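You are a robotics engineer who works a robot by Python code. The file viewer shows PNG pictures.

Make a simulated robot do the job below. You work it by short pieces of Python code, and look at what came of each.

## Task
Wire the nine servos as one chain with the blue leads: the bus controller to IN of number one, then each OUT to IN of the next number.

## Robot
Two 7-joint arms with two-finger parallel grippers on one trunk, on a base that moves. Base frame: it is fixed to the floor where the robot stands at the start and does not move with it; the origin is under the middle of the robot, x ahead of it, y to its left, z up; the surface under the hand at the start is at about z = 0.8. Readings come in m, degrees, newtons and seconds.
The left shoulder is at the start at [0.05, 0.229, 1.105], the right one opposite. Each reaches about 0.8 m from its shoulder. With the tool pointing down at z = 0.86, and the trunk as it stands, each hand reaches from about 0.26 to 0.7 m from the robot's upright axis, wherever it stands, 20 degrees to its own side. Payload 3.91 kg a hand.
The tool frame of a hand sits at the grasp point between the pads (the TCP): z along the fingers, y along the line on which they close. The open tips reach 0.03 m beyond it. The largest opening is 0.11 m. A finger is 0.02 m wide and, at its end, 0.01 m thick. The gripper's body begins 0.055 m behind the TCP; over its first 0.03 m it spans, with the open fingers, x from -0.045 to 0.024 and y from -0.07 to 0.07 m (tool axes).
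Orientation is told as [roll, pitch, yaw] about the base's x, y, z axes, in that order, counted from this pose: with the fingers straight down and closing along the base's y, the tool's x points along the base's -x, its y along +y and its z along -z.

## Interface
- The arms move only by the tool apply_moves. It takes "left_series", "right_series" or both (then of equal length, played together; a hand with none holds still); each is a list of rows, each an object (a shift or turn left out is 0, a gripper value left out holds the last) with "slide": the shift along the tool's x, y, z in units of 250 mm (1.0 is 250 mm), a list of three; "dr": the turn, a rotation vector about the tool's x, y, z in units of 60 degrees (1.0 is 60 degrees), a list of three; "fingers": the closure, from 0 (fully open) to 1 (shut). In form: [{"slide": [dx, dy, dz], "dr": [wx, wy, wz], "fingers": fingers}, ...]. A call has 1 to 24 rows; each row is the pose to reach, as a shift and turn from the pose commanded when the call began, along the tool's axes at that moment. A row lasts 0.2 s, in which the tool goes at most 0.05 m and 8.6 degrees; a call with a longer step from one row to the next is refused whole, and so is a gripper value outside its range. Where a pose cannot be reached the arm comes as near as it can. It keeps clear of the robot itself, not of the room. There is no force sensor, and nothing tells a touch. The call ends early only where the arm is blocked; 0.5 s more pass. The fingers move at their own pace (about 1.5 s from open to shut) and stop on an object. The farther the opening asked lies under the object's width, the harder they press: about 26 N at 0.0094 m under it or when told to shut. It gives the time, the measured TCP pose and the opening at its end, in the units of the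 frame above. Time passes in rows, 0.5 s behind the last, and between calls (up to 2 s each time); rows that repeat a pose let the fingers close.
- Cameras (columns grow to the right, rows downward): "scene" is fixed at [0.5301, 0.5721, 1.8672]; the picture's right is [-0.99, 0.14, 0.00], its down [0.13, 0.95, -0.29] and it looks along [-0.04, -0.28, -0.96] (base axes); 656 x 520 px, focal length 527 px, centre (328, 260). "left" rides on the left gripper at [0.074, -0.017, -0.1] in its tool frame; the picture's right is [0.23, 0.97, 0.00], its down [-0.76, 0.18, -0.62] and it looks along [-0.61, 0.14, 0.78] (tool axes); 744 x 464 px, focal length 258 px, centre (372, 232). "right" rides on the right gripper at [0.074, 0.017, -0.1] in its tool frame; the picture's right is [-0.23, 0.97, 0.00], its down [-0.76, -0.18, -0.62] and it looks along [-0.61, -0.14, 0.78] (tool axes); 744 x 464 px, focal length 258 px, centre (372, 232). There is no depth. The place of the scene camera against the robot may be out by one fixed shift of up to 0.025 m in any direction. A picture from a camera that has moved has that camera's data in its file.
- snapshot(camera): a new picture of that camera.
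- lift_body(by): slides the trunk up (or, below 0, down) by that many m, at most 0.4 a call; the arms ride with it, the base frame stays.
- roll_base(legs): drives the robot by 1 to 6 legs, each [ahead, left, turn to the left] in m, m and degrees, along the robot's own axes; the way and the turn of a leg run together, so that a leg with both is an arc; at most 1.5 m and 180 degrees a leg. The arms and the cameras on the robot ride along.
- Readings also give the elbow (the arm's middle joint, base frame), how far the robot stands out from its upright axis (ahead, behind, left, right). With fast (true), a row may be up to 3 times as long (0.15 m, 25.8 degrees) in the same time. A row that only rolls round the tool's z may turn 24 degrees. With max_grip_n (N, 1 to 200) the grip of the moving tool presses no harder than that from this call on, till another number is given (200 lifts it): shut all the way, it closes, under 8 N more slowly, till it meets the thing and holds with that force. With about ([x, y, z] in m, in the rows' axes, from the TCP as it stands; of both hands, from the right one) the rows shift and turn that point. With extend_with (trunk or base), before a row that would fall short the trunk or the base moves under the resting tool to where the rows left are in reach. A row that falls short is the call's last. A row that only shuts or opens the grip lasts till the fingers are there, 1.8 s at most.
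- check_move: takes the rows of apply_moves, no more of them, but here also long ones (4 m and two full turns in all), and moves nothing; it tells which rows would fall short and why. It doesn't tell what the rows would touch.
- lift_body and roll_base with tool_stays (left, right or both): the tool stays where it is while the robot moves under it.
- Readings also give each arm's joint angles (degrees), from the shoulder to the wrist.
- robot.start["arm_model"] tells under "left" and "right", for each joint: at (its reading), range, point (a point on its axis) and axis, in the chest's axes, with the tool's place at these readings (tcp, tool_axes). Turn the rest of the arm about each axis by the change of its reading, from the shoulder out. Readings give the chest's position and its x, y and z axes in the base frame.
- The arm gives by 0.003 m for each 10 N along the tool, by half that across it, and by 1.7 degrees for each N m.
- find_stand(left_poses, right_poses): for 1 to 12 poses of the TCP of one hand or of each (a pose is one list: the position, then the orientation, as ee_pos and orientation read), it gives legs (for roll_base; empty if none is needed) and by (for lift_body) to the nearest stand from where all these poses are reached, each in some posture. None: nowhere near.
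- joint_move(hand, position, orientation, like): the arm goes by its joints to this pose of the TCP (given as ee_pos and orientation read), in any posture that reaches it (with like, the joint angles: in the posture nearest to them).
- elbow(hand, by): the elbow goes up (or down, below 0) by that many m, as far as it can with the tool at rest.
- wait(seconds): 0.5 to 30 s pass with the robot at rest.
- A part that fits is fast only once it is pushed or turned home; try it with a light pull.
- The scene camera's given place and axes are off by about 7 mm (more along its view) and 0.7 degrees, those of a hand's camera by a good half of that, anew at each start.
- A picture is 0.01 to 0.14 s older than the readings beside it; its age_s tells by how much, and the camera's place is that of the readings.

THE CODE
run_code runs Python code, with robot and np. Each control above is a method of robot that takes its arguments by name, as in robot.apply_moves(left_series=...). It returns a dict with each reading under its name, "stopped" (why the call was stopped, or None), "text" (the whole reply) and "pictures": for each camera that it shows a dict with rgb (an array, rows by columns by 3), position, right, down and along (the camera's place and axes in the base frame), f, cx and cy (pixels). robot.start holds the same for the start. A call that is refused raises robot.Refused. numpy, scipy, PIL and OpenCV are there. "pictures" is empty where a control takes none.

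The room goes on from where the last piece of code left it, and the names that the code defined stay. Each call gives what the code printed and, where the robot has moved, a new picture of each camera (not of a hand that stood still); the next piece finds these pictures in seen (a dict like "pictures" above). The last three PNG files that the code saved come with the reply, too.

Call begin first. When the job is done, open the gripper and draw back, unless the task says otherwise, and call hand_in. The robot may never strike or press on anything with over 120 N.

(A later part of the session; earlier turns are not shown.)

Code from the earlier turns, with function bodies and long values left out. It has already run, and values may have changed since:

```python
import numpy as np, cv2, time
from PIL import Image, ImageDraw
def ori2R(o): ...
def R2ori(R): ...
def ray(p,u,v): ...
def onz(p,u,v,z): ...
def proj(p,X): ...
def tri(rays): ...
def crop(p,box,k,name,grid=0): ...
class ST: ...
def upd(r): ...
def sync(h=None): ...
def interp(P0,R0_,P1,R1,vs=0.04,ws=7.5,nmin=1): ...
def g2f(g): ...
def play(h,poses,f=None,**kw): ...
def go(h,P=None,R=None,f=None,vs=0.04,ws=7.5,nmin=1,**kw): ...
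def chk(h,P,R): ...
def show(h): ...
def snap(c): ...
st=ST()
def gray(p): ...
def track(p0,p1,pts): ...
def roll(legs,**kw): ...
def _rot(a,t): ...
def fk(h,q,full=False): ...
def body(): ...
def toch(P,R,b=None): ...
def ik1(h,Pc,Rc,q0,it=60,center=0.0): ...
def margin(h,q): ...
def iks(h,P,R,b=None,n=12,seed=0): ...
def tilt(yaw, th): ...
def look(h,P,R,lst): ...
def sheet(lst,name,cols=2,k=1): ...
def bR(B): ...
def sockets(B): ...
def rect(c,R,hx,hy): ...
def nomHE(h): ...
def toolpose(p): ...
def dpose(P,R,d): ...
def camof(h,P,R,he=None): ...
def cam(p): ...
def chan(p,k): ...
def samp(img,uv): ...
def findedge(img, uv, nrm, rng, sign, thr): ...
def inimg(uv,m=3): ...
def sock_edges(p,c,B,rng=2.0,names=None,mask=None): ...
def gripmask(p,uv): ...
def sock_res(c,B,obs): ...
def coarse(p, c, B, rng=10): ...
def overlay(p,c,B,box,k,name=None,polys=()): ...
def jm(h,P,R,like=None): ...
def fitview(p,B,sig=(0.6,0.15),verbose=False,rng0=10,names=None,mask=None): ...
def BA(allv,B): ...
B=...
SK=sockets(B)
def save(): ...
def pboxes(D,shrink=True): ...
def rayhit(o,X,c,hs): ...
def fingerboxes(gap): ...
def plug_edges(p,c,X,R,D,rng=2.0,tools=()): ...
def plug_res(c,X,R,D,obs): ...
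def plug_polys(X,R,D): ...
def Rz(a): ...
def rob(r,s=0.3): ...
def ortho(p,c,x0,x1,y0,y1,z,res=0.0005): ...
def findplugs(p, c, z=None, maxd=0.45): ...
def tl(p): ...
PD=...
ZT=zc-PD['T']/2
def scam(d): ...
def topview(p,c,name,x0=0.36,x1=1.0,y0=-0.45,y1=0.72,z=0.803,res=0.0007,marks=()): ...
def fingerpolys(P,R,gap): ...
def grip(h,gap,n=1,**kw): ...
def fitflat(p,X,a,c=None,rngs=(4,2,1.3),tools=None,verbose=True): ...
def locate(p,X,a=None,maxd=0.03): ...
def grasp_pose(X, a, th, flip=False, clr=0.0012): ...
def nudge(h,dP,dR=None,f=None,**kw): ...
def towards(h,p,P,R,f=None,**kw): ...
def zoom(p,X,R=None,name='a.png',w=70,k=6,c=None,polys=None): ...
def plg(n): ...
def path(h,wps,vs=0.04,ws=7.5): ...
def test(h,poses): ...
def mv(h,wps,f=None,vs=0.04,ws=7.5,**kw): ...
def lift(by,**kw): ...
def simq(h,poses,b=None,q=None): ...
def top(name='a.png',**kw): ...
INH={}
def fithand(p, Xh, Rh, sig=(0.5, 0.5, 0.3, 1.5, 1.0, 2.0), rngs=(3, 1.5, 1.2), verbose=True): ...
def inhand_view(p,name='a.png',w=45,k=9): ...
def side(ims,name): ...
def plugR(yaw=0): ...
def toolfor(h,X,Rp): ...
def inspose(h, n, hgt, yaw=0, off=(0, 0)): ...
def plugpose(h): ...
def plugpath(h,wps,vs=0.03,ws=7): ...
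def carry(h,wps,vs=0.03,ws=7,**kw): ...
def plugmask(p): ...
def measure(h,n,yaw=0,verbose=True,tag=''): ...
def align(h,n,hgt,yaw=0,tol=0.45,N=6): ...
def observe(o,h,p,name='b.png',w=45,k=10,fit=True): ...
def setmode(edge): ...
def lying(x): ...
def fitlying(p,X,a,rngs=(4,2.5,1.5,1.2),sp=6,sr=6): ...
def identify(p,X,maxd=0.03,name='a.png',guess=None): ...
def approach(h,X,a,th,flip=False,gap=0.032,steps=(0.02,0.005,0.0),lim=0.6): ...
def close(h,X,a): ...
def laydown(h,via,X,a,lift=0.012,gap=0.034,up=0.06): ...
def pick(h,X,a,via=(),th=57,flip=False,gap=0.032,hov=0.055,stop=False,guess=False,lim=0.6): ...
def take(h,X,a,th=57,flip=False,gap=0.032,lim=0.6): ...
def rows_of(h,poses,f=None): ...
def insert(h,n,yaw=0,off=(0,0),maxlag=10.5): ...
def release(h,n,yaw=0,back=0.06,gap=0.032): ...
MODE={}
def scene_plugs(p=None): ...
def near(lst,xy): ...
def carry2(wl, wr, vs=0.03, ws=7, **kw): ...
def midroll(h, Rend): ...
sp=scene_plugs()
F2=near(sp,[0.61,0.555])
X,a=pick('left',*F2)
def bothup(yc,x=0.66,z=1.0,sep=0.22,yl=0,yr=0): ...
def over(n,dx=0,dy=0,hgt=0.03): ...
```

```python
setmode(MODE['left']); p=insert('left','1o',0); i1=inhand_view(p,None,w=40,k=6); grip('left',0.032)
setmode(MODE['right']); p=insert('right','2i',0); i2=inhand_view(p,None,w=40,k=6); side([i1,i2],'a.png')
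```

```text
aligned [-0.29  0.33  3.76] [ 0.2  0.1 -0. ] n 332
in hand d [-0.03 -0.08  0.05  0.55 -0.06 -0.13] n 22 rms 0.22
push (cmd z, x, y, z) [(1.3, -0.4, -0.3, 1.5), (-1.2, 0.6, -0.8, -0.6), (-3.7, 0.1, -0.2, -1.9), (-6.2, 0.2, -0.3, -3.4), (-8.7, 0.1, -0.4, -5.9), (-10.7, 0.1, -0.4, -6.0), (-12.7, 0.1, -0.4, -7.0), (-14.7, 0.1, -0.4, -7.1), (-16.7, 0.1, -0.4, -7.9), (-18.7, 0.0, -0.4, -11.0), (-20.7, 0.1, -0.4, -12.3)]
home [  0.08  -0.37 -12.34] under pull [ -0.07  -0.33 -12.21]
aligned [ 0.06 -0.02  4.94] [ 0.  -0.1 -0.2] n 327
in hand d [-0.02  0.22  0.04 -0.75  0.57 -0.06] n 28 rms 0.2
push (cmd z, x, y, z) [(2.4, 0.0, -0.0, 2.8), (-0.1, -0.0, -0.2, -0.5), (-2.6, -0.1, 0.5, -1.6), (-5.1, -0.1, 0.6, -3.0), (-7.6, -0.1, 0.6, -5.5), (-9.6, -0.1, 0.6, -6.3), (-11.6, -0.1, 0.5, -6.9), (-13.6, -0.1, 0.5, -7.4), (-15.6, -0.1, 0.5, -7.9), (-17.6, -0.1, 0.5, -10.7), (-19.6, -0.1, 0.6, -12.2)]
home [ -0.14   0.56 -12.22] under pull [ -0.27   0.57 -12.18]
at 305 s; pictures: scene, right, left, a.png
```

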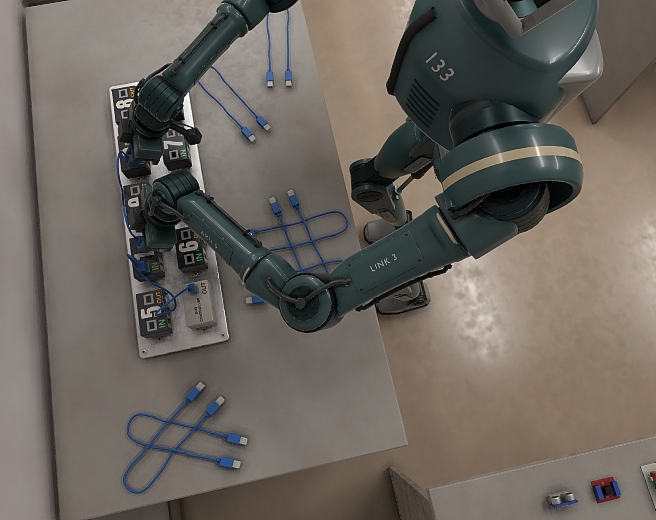

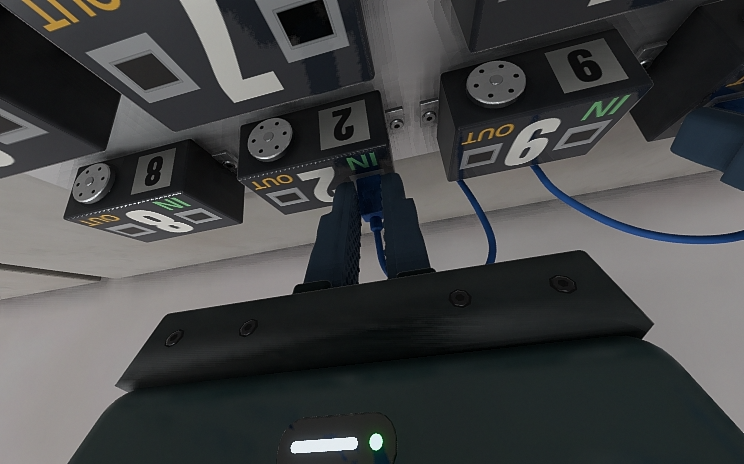

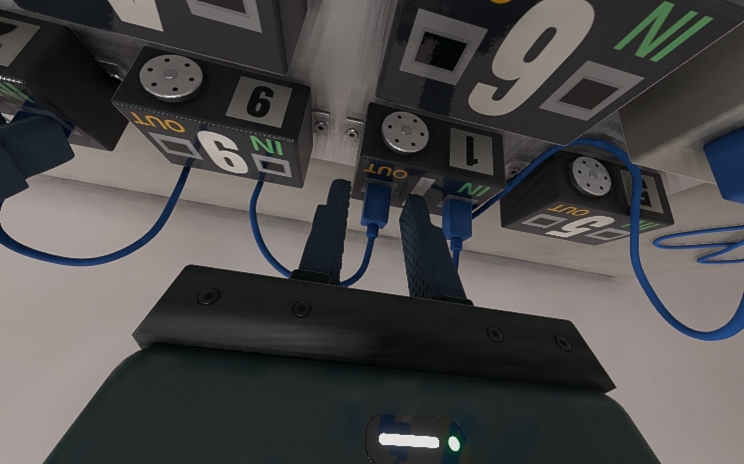

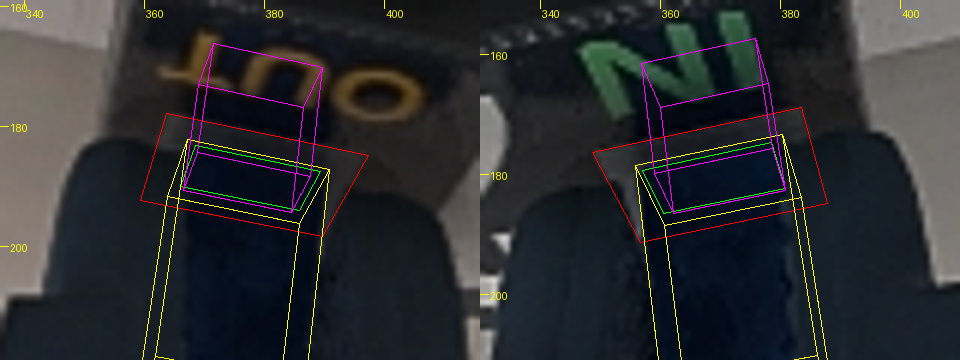

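```python
release('right','2i'); i2=Image.open('a.png').copy(); release('left','1o'); i1=Image.open('a.png').copy(); side([i1,i2],'a.png')
def back(h,dy=0.0,z=1.06,x=None):
    P,R=st.cmd[h]; x=st.base[0]+0.44 if x is None else x
    mv(h,[([P[0]-0.03,P[1],z],None),([x,P[1]+dy,z],None)])
back('left',0.12); back('right',-0.12)
roll([[-0.055,-0.17,0]]); print(st.base)
top('b.png',x0=0.42,x1=0.98,y0=-0.42,y1=0.45,res=0.001,z=0.81)
```

```text
left P [0.6469 0.3221 1.0589] ori [ -0.2 -32.8   4.5] err mm [ 2.2  0.3 -1.1] deg [-0.17 -0.06 -0.14] gap 0.0318 q [67.7, 58.1, -63.5, 131.0, 54.5, -92.7, 69.9]
right P [ 0.6457 -0.0976  1.0618] ori [  0.  -32.2   4.7] err mm [ 1.1 -1.5  1.8] deg [ 0.19  0.01 -0.03] gap 0.0317 q [61.2, 53.0, -54.3, 130.6, 55.0, -95.0, 59.9]
[ 0.1493 -0.0661 -0.    ]
at 315 s; pictures: scene, right, left, a.png, b.png
```

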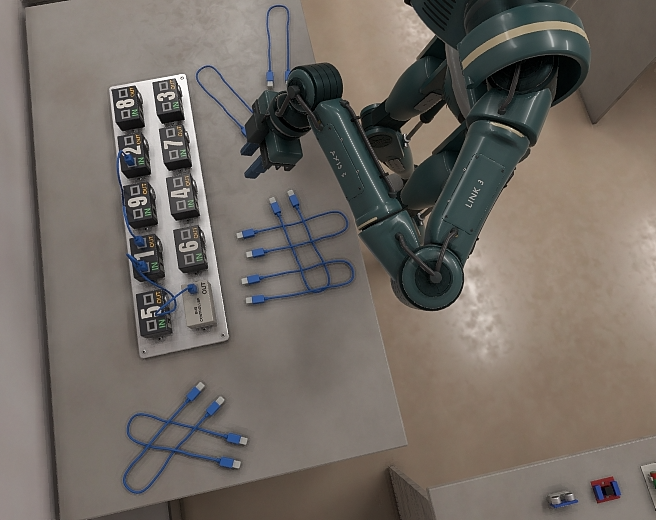

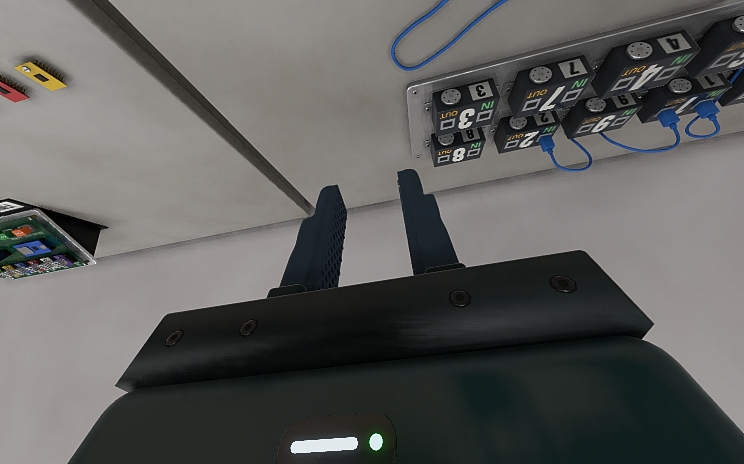

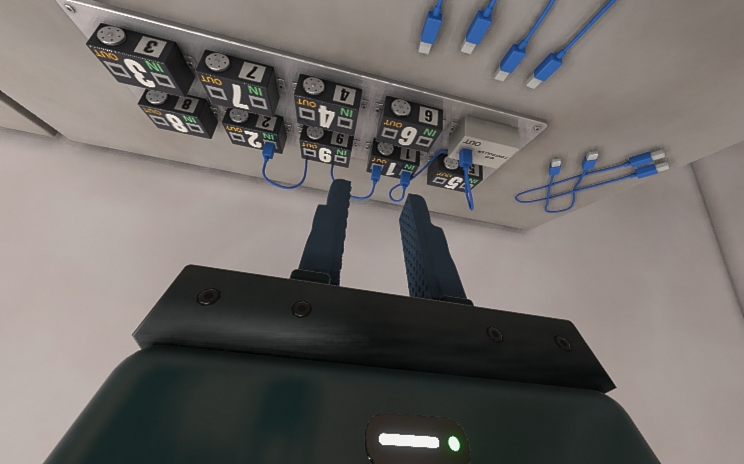

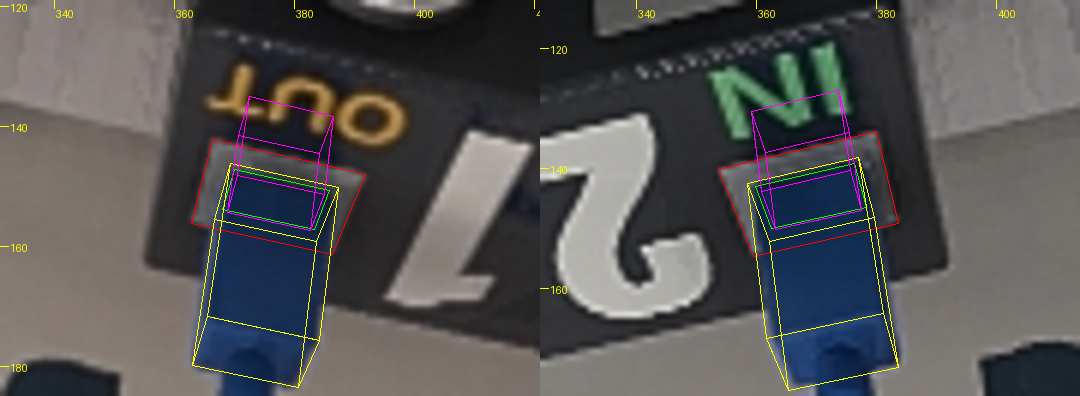

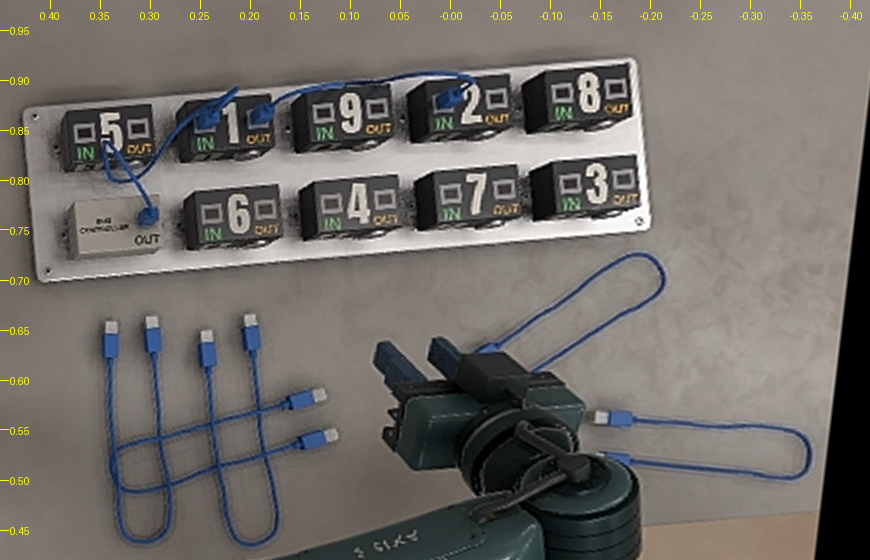

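```python
roll([[0.0,-0.15,0]]); print(st.base)
mv('left',[([0.56,0.12,1.06],None)])
X,a=plg('A1'); X,a=pick('right',X,a,th=0,flip=False,gap=0.03)
p=laydown('right',[(0.64,-0.19,55),(0.70,-0.27,20)],[0.725,-0.365],-5)
X,a=plg('A2'); sp=scene_plugs(); X,a=near(sp,X[:2]); print(X,a)
X,a=pick('right',X,a,th=0,flip=False,gap=0.03)
p=laydown('right',[(0.60,-0.19,50)],[0.675,-0.245],10)
mv('right',[([0.62,-0.45,1.0],tilt(90,0))])
p=top('b.png',x0=0.42,x1=0.98,y0=-0.45,y1=0.2,res=0.001,z=0.806); print(scene_plugs(p))
```

```text
[ 0.1499 -0.2156 -0.4   ]
left P [0.5576 0.1187 1.0574] ori [ -0.1 -32.6   4.2] err mm [-2.4 -1.3 -2.6] deg [-0.08 -0.01 -0.15] gap 0.0318 q [62.6, 86.2, -60.0, 134.3, 64.2, -73.5, 55.4]
right P [ 0.5619 -0.1733  0.8878] ori [ 0.2  0.1 85.8] err mm [ 0.6 -1.6  0.2] deg [-0.08  0.21  0.11] gap 0.0301 q [63.8, 6.4, -82.4, 86.1, 63.9, -92.4, -8.7]
flat [ 562.3 -158.3   85.7    1.2   -1.2] rms 0.16 n 49
edge [ 561.6 -159.7   87.6    3.     7.3] rms 0.41 n 36
grasp err [-0.3  0.1 -0. ] plug (array([ 562. , -158.8,   85.6,    1.8,   -2.8]), 0.28, 57)
gap 0.0142 fit (array([ 560.9, -158.1,   85.8,    0.9,   -0. ]), 0.14, 21) in tool [-12.3   0.9  25.2] angle -89.1
right P [ 0.7126 -0.3636  0.8427] ori [-0.3  0.2 -4.8] err mm [-0.1  1.1 -0.6] deg [0.11 0.15 0.19] gap 0.0142 q [60.1, 17.9, -67.3, 58.5, 59.5, -85.8, 40.6]
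[ 0.592 -0.074  0.807] 268
right P [ 0.591  -0.062   0.8885] ori [  0.2  -0.1 -91.8] err mm [-1.4  0.   0.9] deg [-0.11 -0.2   0.2 ] gap 0.0298 q [56.0, -20.9, -63.5, 52.3, 40.9, -96.6, 153.8]
flat [583.2 -48.6 123.6   4.9  15.2] rms 0.25 n 34
edge [583.9 -48.2 120.7  -0.    7.5] rms 0.59 n 32
DEVIATION 0.0308 126.76
time: 336.0
left_ee_pos: [0.5594, 0.1184, 1.0569]
left_orientation: [0.0, -32.6, 4.3]
left_finger_gap: 0.0318
left_joint angles: [62.9, 85.9, -59.9, 134.3, 64.3, -74.0, 55.5]
left_elbow: [0.2417, 0.3204, 1.1983]
right_ee_pos: [0.5913, -0.0603, 0.8827]
right_orientation: [-0.1, -0.2, -111.0]
right_finger_gap: 0.0298
right_joint angles: [56.6, -20.7, -65.0, 51.4, 42.8, -95.5, 173.1]
right_elbow: [0.4388, -0.3177, 1.0585]
right hand out of reach, approached as far as the arm can: row 4 (row 4: the arm would meet the robot's body; short by 0.002 m and 10.0 degrees)
right joints allow a turn about the tool's z of: [0.0, -350.0]
trunk travel left (down, up): [-0.43, 0.073]
robot x, y, heading: [0.1499, -0.216, -0.4]
stands out: [0.508, 0.295, 0.601, 0.295]
chest position: [0.1492, -0.2157, 1.2079]
chest axes: [[1.0, -0.0063, 0.0], [0.0063, 1.0, 0.0], [0.0, 0.0, 1.0]]
Traceback (most recent call last):
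  File "code57", line 7, in <module>
    X,a=pick('right',X,a,th=0,flip=False,gap=0.03)
        ~~~~^^^^^^^^^^^^^^^^^^^^^^^^^^^^^^^^^^^^^^
RuntimeError: move failed
at 336 s; pictures: scene, right, left, a.png
```

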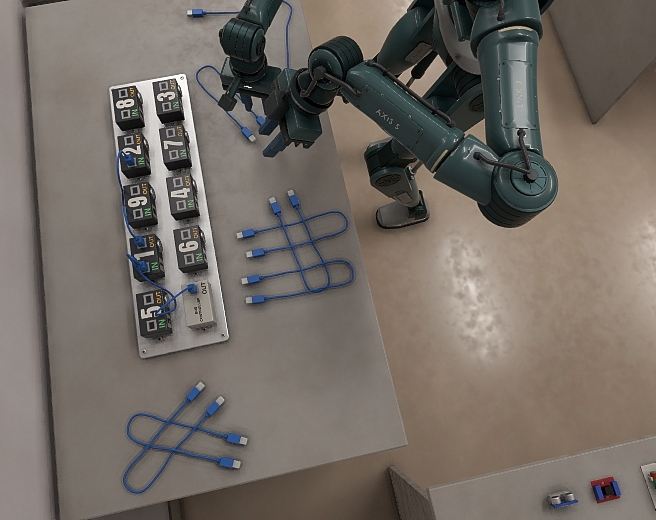

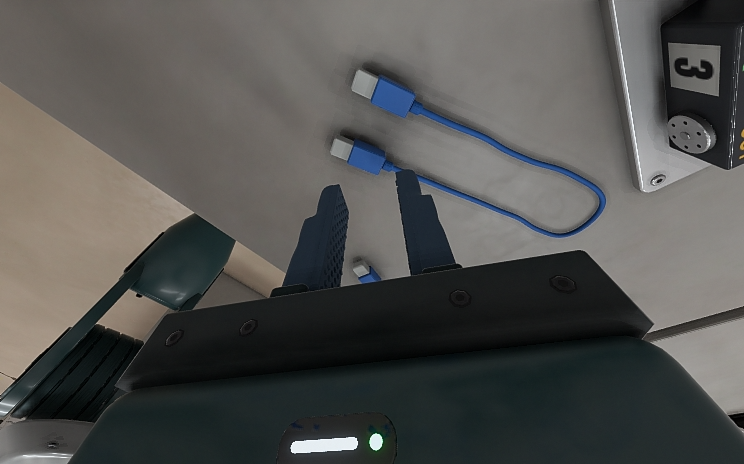

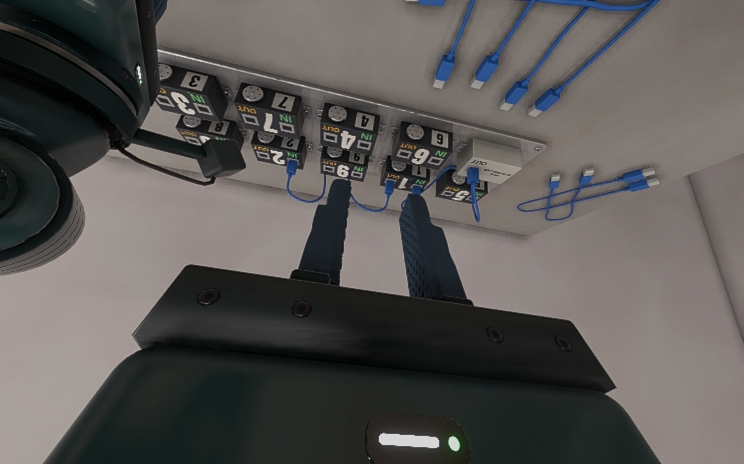

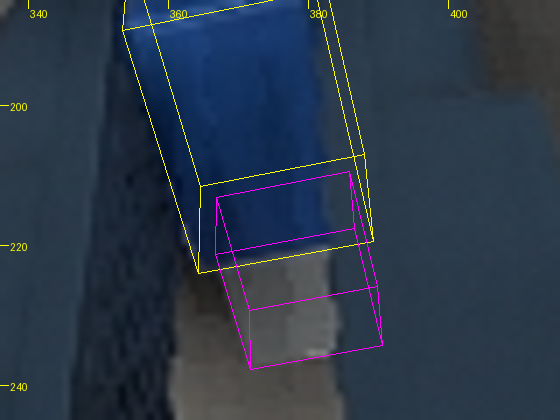

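```python
lib17=r'''
def near(lst,xy,maxd=0.04):
    q=min(lst,key=lambda q:np.linalg.norm(q[0][:2]-np.array(xy)[:2]))
    if np.linalg.norm(q[0][:2]-np.array(xy)[:2])>maxd: raise RuntimeError('no plug near %s: %s'%(xy,lst))
    return q
def wrap(a): return (a+180)%360-180
def pick(h,X,a,via=(),th=57,flip=False,gap=0.032,hov=0.055,stop=False,guess=False,lim=0.6,da=30):
    X=np.array([X[0],X[1],ZT+0.006]); P,R=grasp_pose(X,a,th,flip)
    mv(h,list(via)+[(P+[0,0,hov],R)],f=g2f(gap))
    p=snap(h); X,a2=identify(p,X,guess=a if guess else None,name='a.png')
    if abs(wrap(a2-a))>da: raise RuntimeError('plug points elsewhere: %s %.0f'%(X,a2))
    if abs(wrap(a2-a))>6: P,R=grasp_pose(X,a2,th,flip); mv(h,[(P+[0,0,hov-0.01],R)])
    if stop: return X,a2
    return take(h,X,a2,th,flip,gap,lim)
def tilt_for(a,th=57): return tilt(a+180,-th)
'''
open('lib17.py','w').write(lib17); exec(lib17)
X,a=plg('A2'); X,a=pick('right',X,a,via=[([0.56,-0.14,0.93],tilt(-10,0))],th=0,flip=False,gap=0.03)
p=laydown('right',[(0.60,-0.19,50)],[0.675,-0.245],10)
mv('right',[([0.62,-0.50,1.0],tilt(90,0))])
p=top('b.png',x0=0.42,x1=0.98,y0=-0.45,y1=0.2,res=0.001,z=0.806); print([q for q in scene_plugs(p) if q[0][1]<0.05])
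```

```text
right P [ 0.5186 -0.1673  0.8869] ori [ 0.  -0.1 85.8] err mm [-0.9  1.1 -0.7] deg [ 0.1  -0.01  0.32] gap 0.0298 q [65.8, 7.4, -88.3, 94.4, 65.9, -90.2, 0.5]
flat [ 519.  -154.1   85.9    2.2   -1.8] rms 0.17 n 48
edge [ 518.2 -155.9   87.5  -12.5    7. ] rms 0.47 n 43
grasp err [ 0.2 -0.1 -0.3] plug (array([ 519.7, -155. ,   85.7,    1.3,   -2.2]), 0.26, 57)
gap 0.0138 fit (array([ 519. , -154.7,   86. ,    0.3,   -0. ]), 0.13, 20) in tool [-12.    0.7  25.4] angle -89.7
right P [ 0.6639 -0.2482  0.8459] ori [ 0.2 -0.1  9.8] err mm [ 0.6 -0.4  0. ] deg [ 0.12 -0.06 -0.2 ] gap 0.0139 q [61.9, 9.5, -76.7, 65.4, 61.6, -85.4, 43.6]
right P [ 0.6189 -0.5005  0.9968] ori [-0.1 -0.3 90.1] err mm [-1.1 -0.5 -3.2] deg [ 0.3 -0.1  0.1] gap 0.0341 q [72.9, 54.6, -71.2, 99.3, 81.3, -95.9, -47.8]
[(array([ 0.725, -0.37 ,  0.807]), 348), (array([ 0.679, -0.246,  0.807]), 20), (array([ 0.62 , -0.028,  0.807]), 124), (array([ 0.592, -0.074,  0.807]), 268)]
at 354 s; pictures: scene, right, a.png, b.png
```

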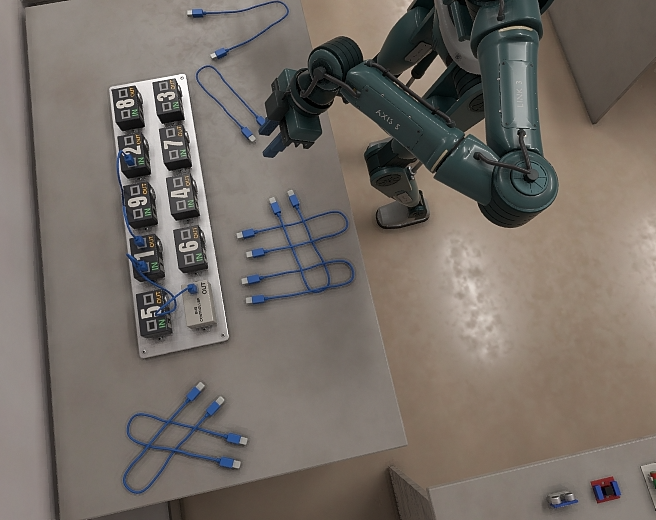

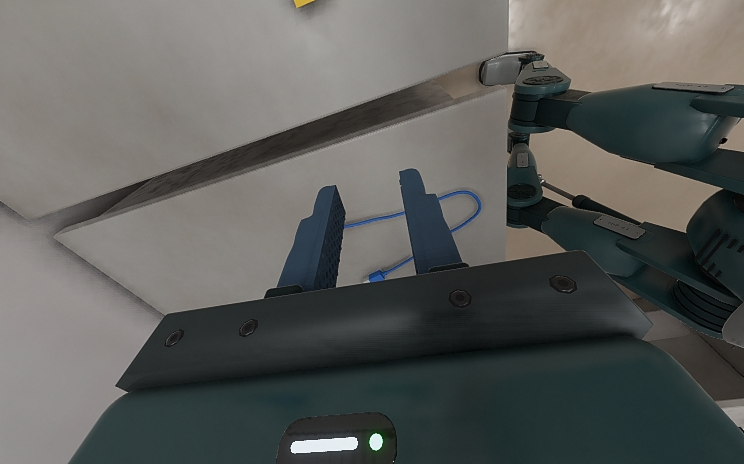

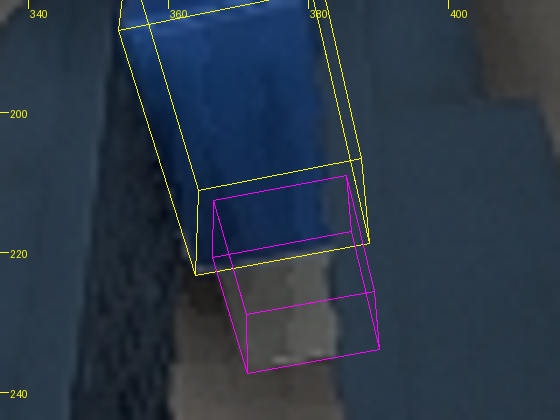

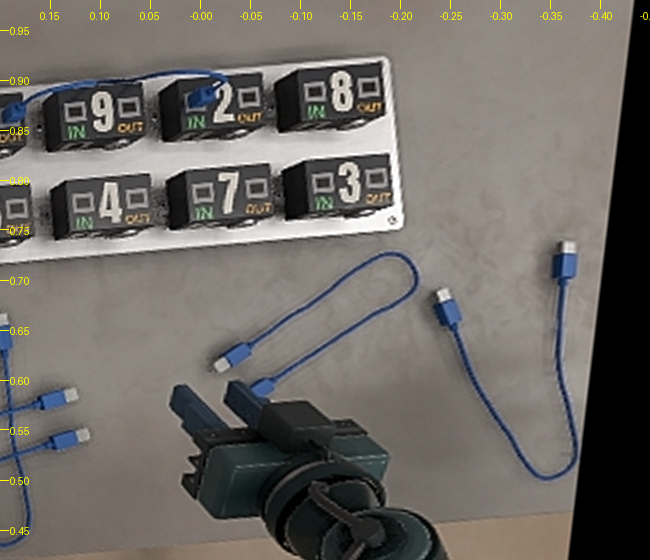

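```python
mv('right',[([0.62,-0.42,1.0],tilt(150,-20))])
roll([[0.0,-0.11,0]]); print(st.base)
X,a=pick('right',[0.725,-0.37],-3,via=[([0.65,-0.45,0.97],tilt(178,-45))]); MODE['right']=st.edge
carry('right',[(X+[0,0,0.02],None),([0.70,-0.43,0.85],None)])
mv('left',[([0.58,-0.05,1.0],tilt(-90,0)),([0.60,-0.15,0.97],tilt(200,-45))],f=g2f(0.032))
p=snap('left'); X,a=identify(p,[0.679,-0.246],name='a.png')
```

```text
right P [ 0.6195 -0.4223  0.9991] ori [ -0.2  20.1 150. ] err mm [-0.5 -2.3 -0.9] deg [ 0.11 -0.18  0.07] gap 0.0341 q [78.8, 45.9, -82.0, 113.0, 62.8, -94.6, -85.5]
[ 0.1488 -0.3254 -0.2   ]
right P [ 0.6907 -0.3692  0.8807] ori [  0.   56.7 177. ] err mm [-0.1 -1.  -0.8] deg [0.02 0.3  0.  ] gap 0.0321 q [64.0, 19.7, -99.5, 93.9, 4.5, -75.3, -81.0]
flat [ 725.  -366.9  355.6   -0.5    0.6] rms 0.14 n 48
edge [ 723.9 -366.8  356.7   -0.4   -8.8] rms 0.45 n 40
grasp err [-0.1 -0.1 -0.3] plug (array([ 725.3, -365.9,  355.5,    0.3,    2. ]), 0.2, 57)
gap 0.0139 fit (array([ 725.4, -366.2,  356.2,    0. ,    0. ]), 0.16, 30) in tool [ 2.6  0.4 39.5] angle 32.9
right P [ 0.6639 -0.426   0.8684] ori [  0.1  57.2 175.7] err mm [-1.7  0.9 -0.9] deg [-0.19 -0.06  0.14] gap 0.0139 q [62.5, 29.7, -102.0, 102.9, 0.0, -76.1, -77.4]
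left P [ 0.5993 -0.1505  0.97  ] ori [  -0.4   45.  -160.3] err mm [-0.7 -0.5  0. ] deg [ 0.27  0.1  -0.02] gap 0.0318 q [75.6, 42.4, -96.2, 126.7, 28.8, -97.2, -74.2]
flat [ 677.8 -242.8   30.9    1.5   -0. ] rms 0.08 n 18
edge [ 677.7 -243.1   30.5    0.7   -0.1] rms 0.14 n 17
at 372 s; pictures: scene, right, left, a.png
```

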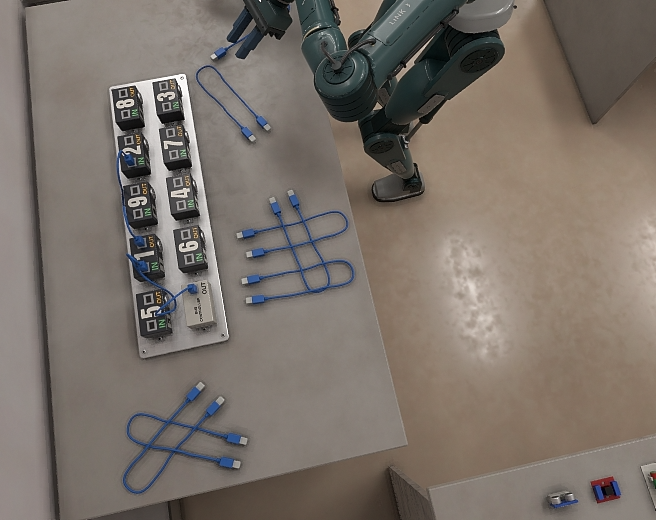

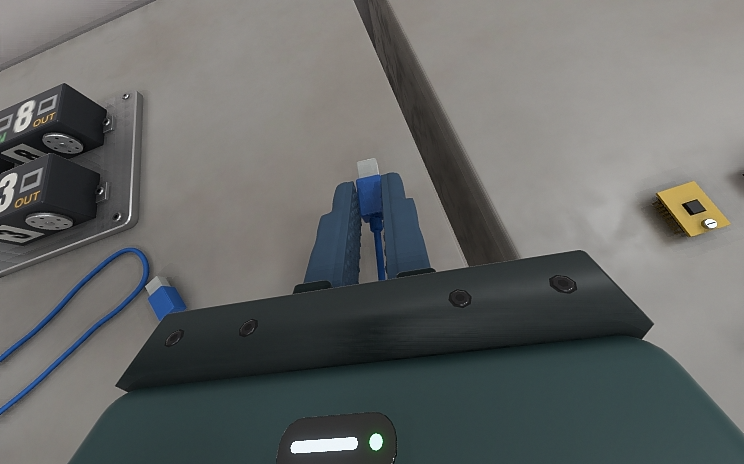

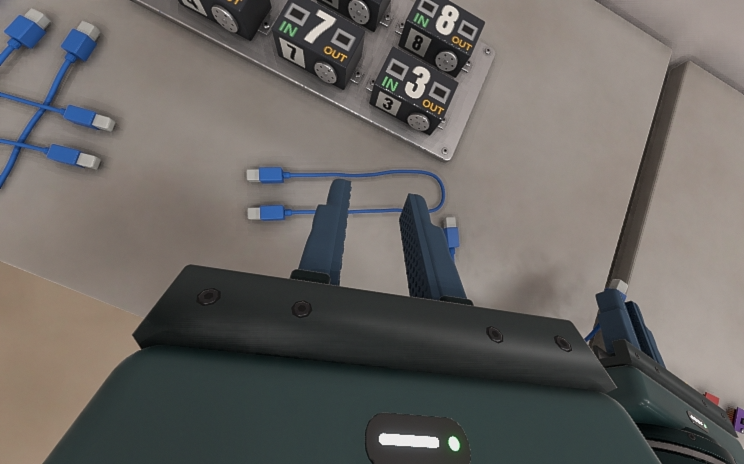

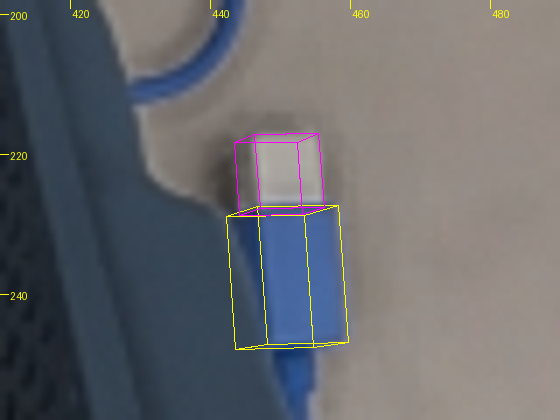

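```python
setmode(MODE['right']); carry('right',[([0.70,-0.415,0.85],Rz(30))])
p=snap('left'); X,a=identify(p,X,name=None)
X,a=pick('left',X,a); MODE['left']=st.edge
carry('left',[(X+[0,0,0.05],None)])
bothup(-0.32,x=0.67,z=1.0,sep=0.22)
```

```text
right P [ 0.6698 -0.4344  0.8701] ori [   0.5   57.  -149.4] err mm [-0.  -2.5  0.8] deg [-0.3  -0.02  0.18] gap 0.0139 q [70.4, 42.9, -110.0, 103.5, -5.6, -33.7, -88.8]
flat [ 676.9 -242.4   38.3    1.6    0. ] rms 0.10 n 17
edge [ 677.  -242.5   38.     0.4    0. ] rms 0.16 n 17
left P [ 0.6532 -0.2658  0.8806] ori [  -0.6   57.1 -141.9] err mm [ 3.1 -2.2 -0.9] deg [0.32 0.12 0.35] gap 0.0318 q [64.2, 6.1, -100.3, 83.4, 17.2, -107.2, -59.2]
flat [ 677.2 -242.3   39.     0.1    1.9] rms 0.17 n 36
edge [ 675.9 -242.9   37.7    2.2   17. ] rms 0.40 n 33
grasp err [0.6 0.2 0.8] plug (array([ 677.6, -243.4,   39.3,    1.3,   -4.3]), 0.41, 55)
gap 0.0138 fit (array([ 677.6, -242.5,   38.7,    0.8,   -0.1]), 0.27, 27) in tool [ 0.8 -0.1 39.2] angle 32.0
left P [ 0.6519 -0.2636  0.8778] ori [  -0.1   57.2 -141.3] err mm [ 0.1  0.8 -0.1] deg [-0.   -0.25  0.01] gap 0.0138 q [63.4, 6.7, -100.1, 83.8, 16.1, -107.1, -59.1]
left P [ 0.6492 -0.2132  1.0327] ori [  0.4 -32.    4.9] err mm [-0.8 -1.6 -0.9] deg [ 0.34 -0.01  0.29] gap 0.0138 q [48.5, 19.1, -42.7, 112.4, 24.7, -112.4, 53.5]
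right P [ 0.6494 -0.434   1.0355] ori [  0.1 -32.8   4.9] err mm [-1.4 -2.   0.9] deg [0.08 0.07 0.13] gap 0.014 q [55.2, 27.7, -51.1, 113.5, 37.4, -101.5, 53.4]
at 387 s; pictures: scene, right, left, a.png
```

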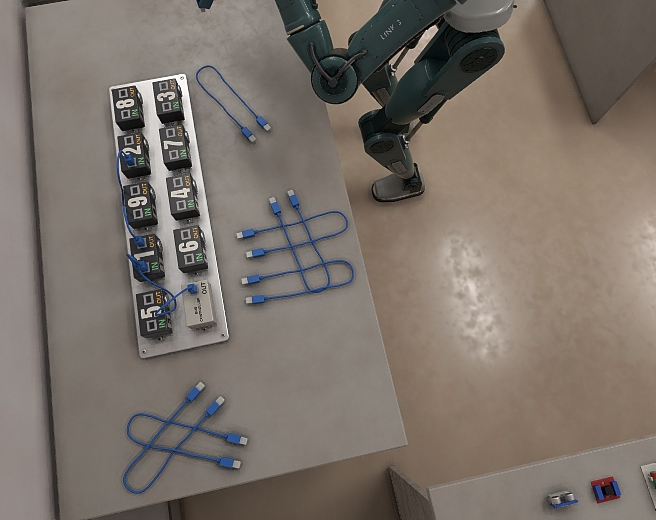

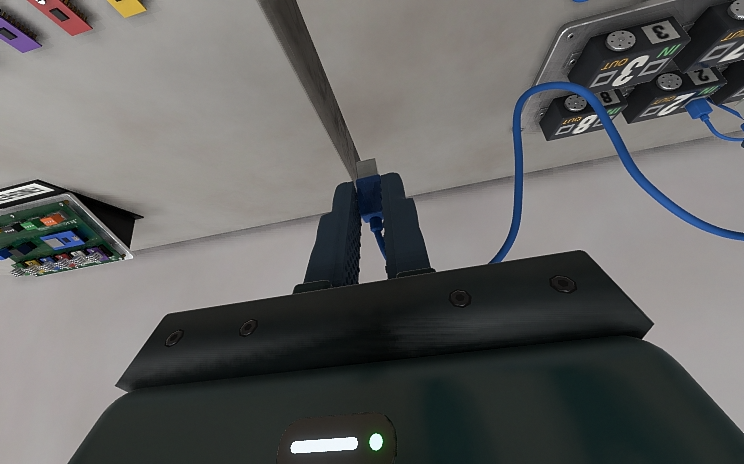

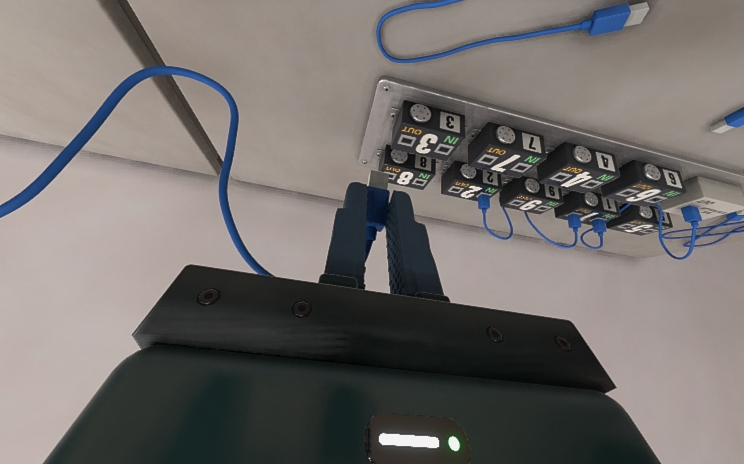

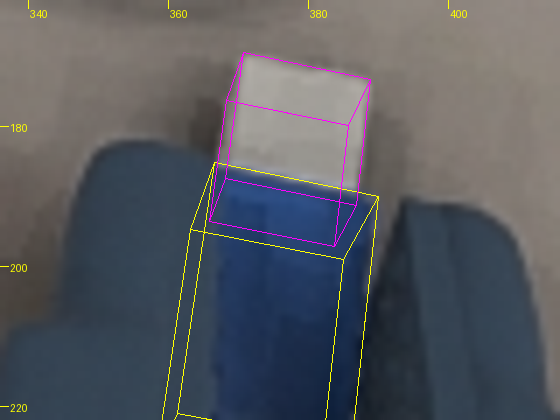

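```python
roll([[0.04,0.20,0]]); print(st.base)
carry2([(over('2o',0,0,0.14),plugR(0)),(over('2o',0,0,0.02),None)],[(over('3o',-0.02,-0.07,0.14),plugR(0)),(over('3o',-0.02,-0.07,0.02),None)])
```

```text
[ 0.1922 -0.1177 -0.4   ]
left P [ 0.8489 -0.0246  0.9132] ori [ -0.1 -31.9   5. ] err mm [-0.8  2.3  0.8] deg [-0.09  0.05  0.13] gap 0.0138 q [54.0, 8.2, -46.7, 62.8, 20.0, -75.8, 42.0]
right P [ 0.7575 -0.2212  0.9132] ori [ -0.1 -32.9   4.9] err mm [-1.1  0.4 -0.1] deg [-0.08 -0.04  0.02] gap 0.014 q [49.0, 22.8, -57.8, 91.9, 27.8, -79.9, 48.4]
at 392 s; pictures: scene, right, left
```

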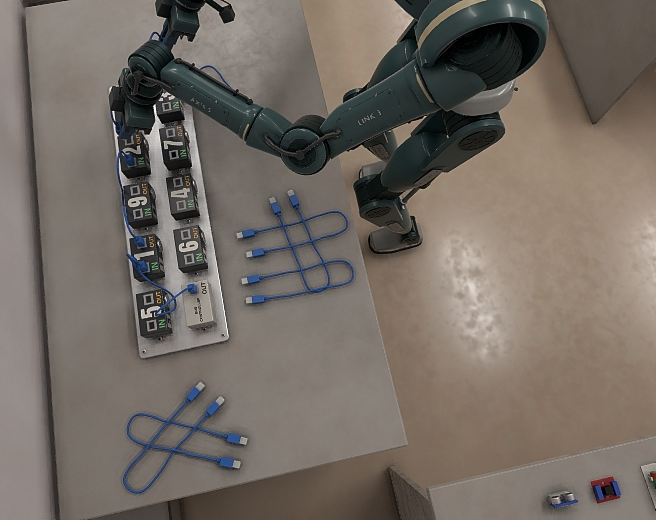

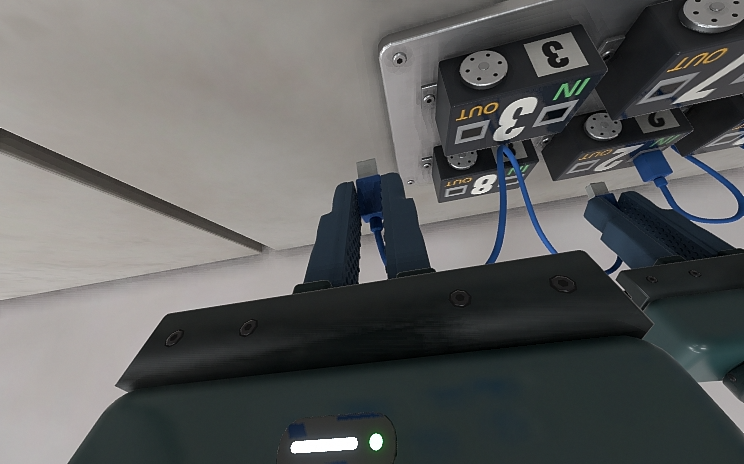

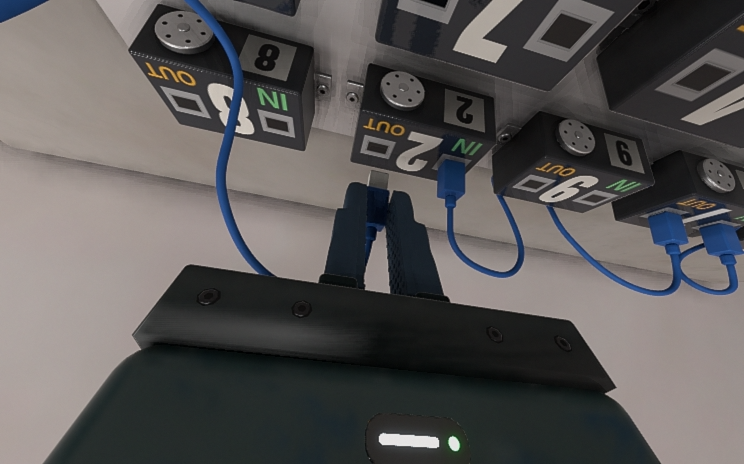

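```python
setmode(MODE['left']); p=insert('left','2o',0); release('left','2o')
mv('left',[([0.76,0.06,1.04],None),([0.68,0.15,1.05],None)])
setmode(MODE['right']); carry('right',[(over('3o',0,-0.03,0.03),None),(over('3i',0,0,0.025),None)])
```

```text
aligned [-0.09  0.29  3.9 ] [ 0.4 -0.1 -0.3] n 347
in hand d [ 0.23 -0.08  0.04  0.29  0.02  0.24] n 17 rms 0.17
push (cmd z, x, y, z) [(1.4, -0.8, 0.5, 1.9), (-1.1, -0.1, -0.2, -1.2), (-3.6, -0.1, -0.3, -1.8), (-6.1, -0.1, -0.4, -3.1), (-8.6, -0.1, -0.3, -5.8), (-10.6, -0.2, -0.3, -5.9), (-12.6, -0.2, -0.3, -6.8), (-14.6, -0.1, -0.3, -7.4), (-16.6, -0.1, -0.4, -7.8), (-18.6, -0.1, -0.3, -11.1), (-20.6, -0.2, -0.3, -12.1)]
home [ -0.14  -0.32 -12.16] under pull [ -0.27  -0.32 -12.11]
left P [0.6773 0.1484 1.0524] ori [  0.1 -32.    4.5] err mm [-2.7 -1.6  2.4] deg [-0.09 -0.06  0.06] gap 0.0319 q [40.3, 46.3, -25.7, 120.9, 44.0, -103.2, 43.6]
right P [ 0.7659 -0.0972  0.9165] ori [ -0.1 -32.9   4.9] err mm [-2.4  1.2 -1.8] deg [-0.08 -0.04  0.02] gap 0.0139 q [54.5, 3.0, -62.8, 75.6, 22.2, -81.3, 53.7]
at 406 s; pictures: scene, right, left, a.png
```

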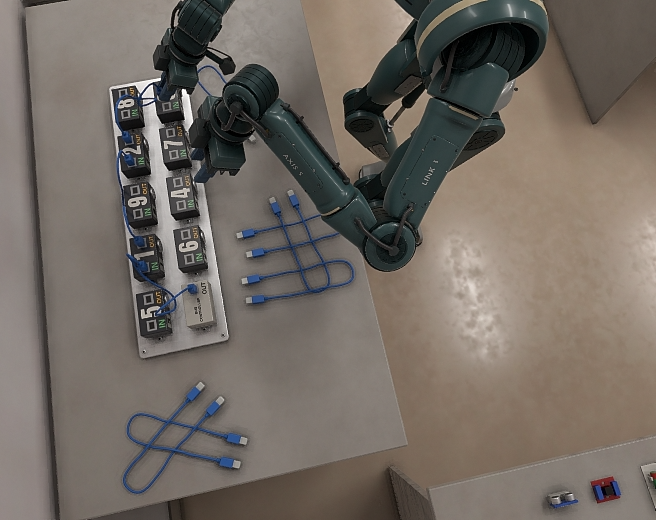

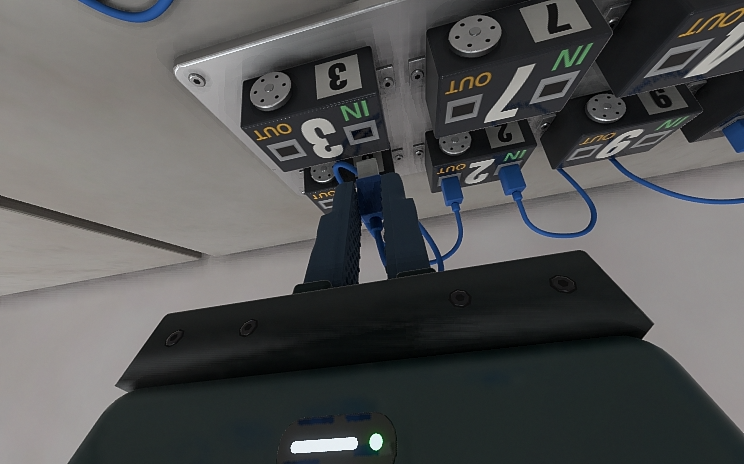

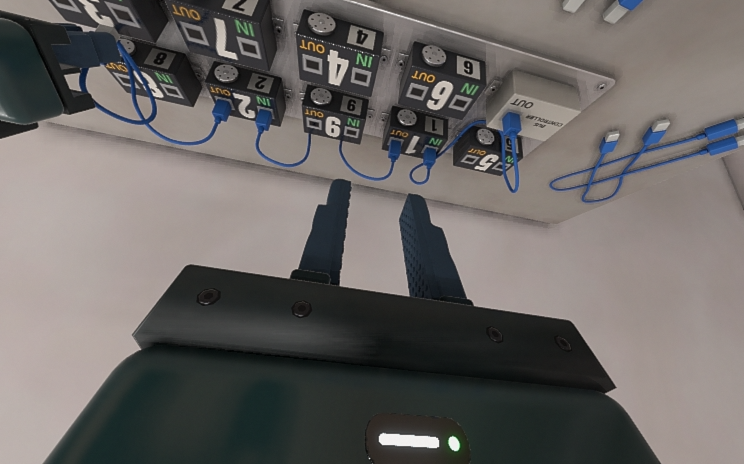

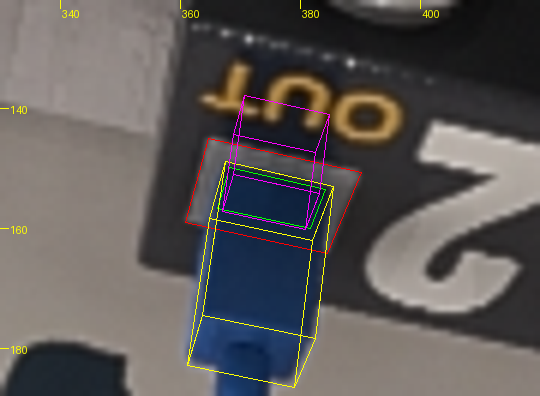

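```python
p=insert('right','3i',0); release('right','3i')
mv('right',[([0.70,-0.12,1.04],None),([0.64,-0.34,1.05],None)])
mv('left',[([0.58,0.22,1.08],None)])
p=top('b.png',x0=0.42,x1=0.98,y0=-0.4,y1=0.45,res=0.001,z=0.81)
```

```text
aligned [-0.47 -0.39  3.63] [ 0.  -0.1  0.1] n 299
in hand d [ 0.07  0.11  0.04 -0.71  0.29  0.06] n 26 rms 0.18
push (cmd z, x, y, z) [(1.1, 0.0, -0.7, 1.1), (-1.4, -0.7, 0.2, -0.9), (-3.9, -0.0, 0.3, -2.1), (-6.4, -0.0, 0.4, -3.6), (-8.9, -0.0, 0.4, -6.1), (-10.9, -0.1, 0.4, -6.8), (-12.9, -0.1, 0.4, -7.5), (-14.9, 0.1, 0.4, -8.3), (-16.9, 0.1, 0.4, -12.2)]
home [  0.09   0.38 -12.51] under pull [ -0.1    0.39 -12.46]
right P [ 0.637  -0.344   1.0483] ori [  0.3 -32.9   4.7] err mm [-3.  -4.  -1.7] deg [ 0.2  -0.11  0.15] gap 0.0317 q [45.1, 49.6, -37.1, 129.7, 49.3, -98.5, 49.3]
left P [0.5801 0.2186 1.0822] ori [  0.2 -32.    4.4] err mm [ 0.1 -1.4  2.2] deg [-0.   -0.05  0.02] gap 0.0319 q [9.8, 74.1, 6.4, 136.8, 66.1, -91.8, 47.0]
at 419 s; pictures: scene, right, left, a.png, b.png
```

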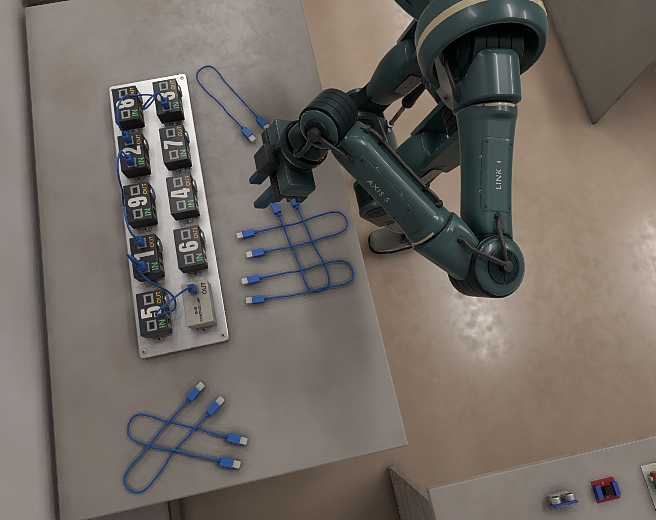

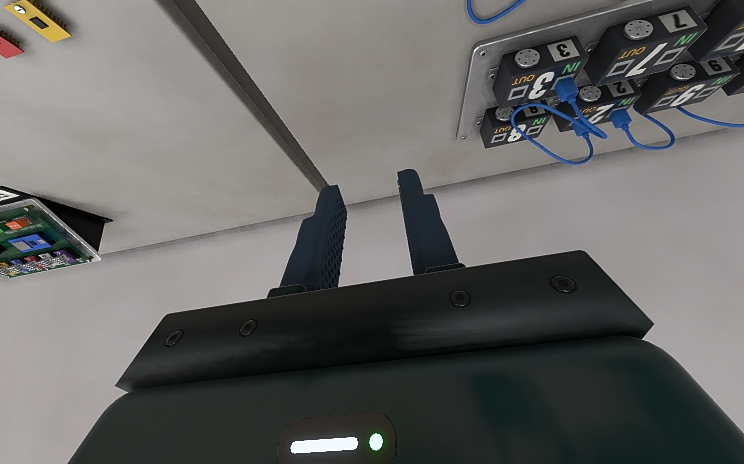

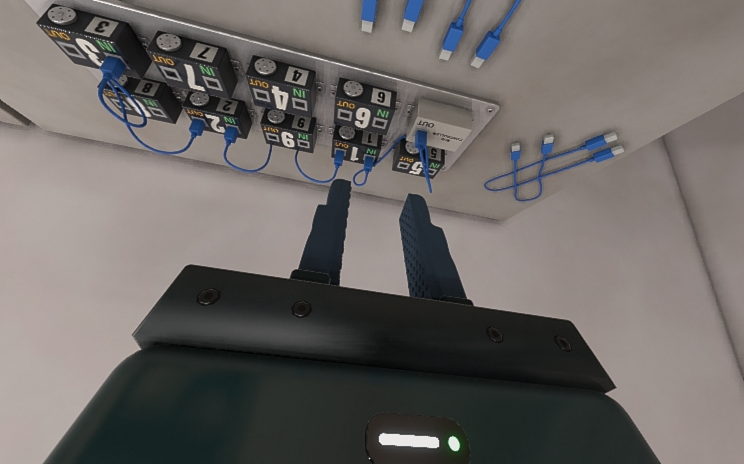

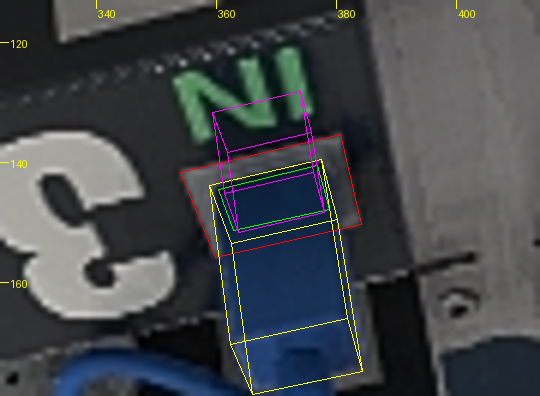

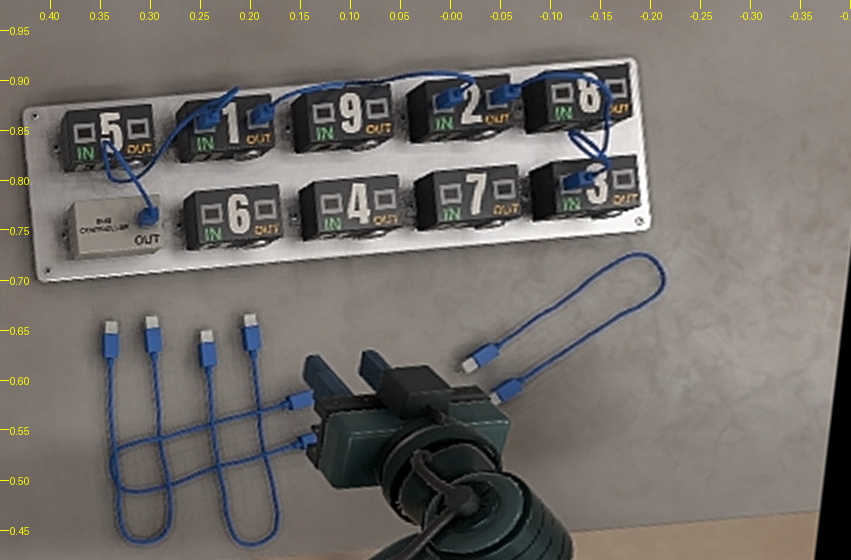

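```python
def elb(h,by):
    r=upd(robot.elbow(hand=h,by=by)); print(h,'elbow',r[h+'_elbow'],st.q[h])
roll([[-0.04,-0.10,0]]); print(st.base)
mv('left',[([0.58,0.08,1.03],tilt(4,25))]); elb('left',0.08); elb('right',0.08)
mv('right',[([0.70,-0.22,0.93],tilt(33,0))],f=g2f(0.026))
p=snap('right'); fitview(p,B,sig=(0.45,0.06),rng0=0); topview(p,cam(p),'a.png',x0=0.55,x1=0.80,y0=-0.32,y1=0.02,z=0.8026,res=0.0005)
```

```text
[ 0.1472 -0.2252 -0.6   ]
left P [0.5803 0.0764 1.0309] ori [  0.1 -25.    3.9] err mm [ 0.3 -3.6  0.9] deg [ 0.09  0.01 -0.06] gap 0.0319 q [32.4, 58.9, -22.5, 128.0, 56.1, -100.1, 47.5]
left elbow [0.3034, 0.2962, 1.1578] [55.6, 72.0, -52.3, 128.1, 63.9, -85.7, 55.8]
right elbow [0.3573, -0.7137, 1.1456] [66.1, 59.8, -62.8, 129.6, 56.5, -85.6, 59.3]
right P [ 0.6976 -0.2165  0.9298] ori [-0.3  0.  33.2] err mm [-2.4  3.5 -0.2] deg [-0.25 -0.16  0.2 ] gap 0.0261 q [73.4, 1.2, -76.4, 56.0, 68.6, -91.4, 18.9]
at 426 s; pictures: scene, right, left, a.png
```

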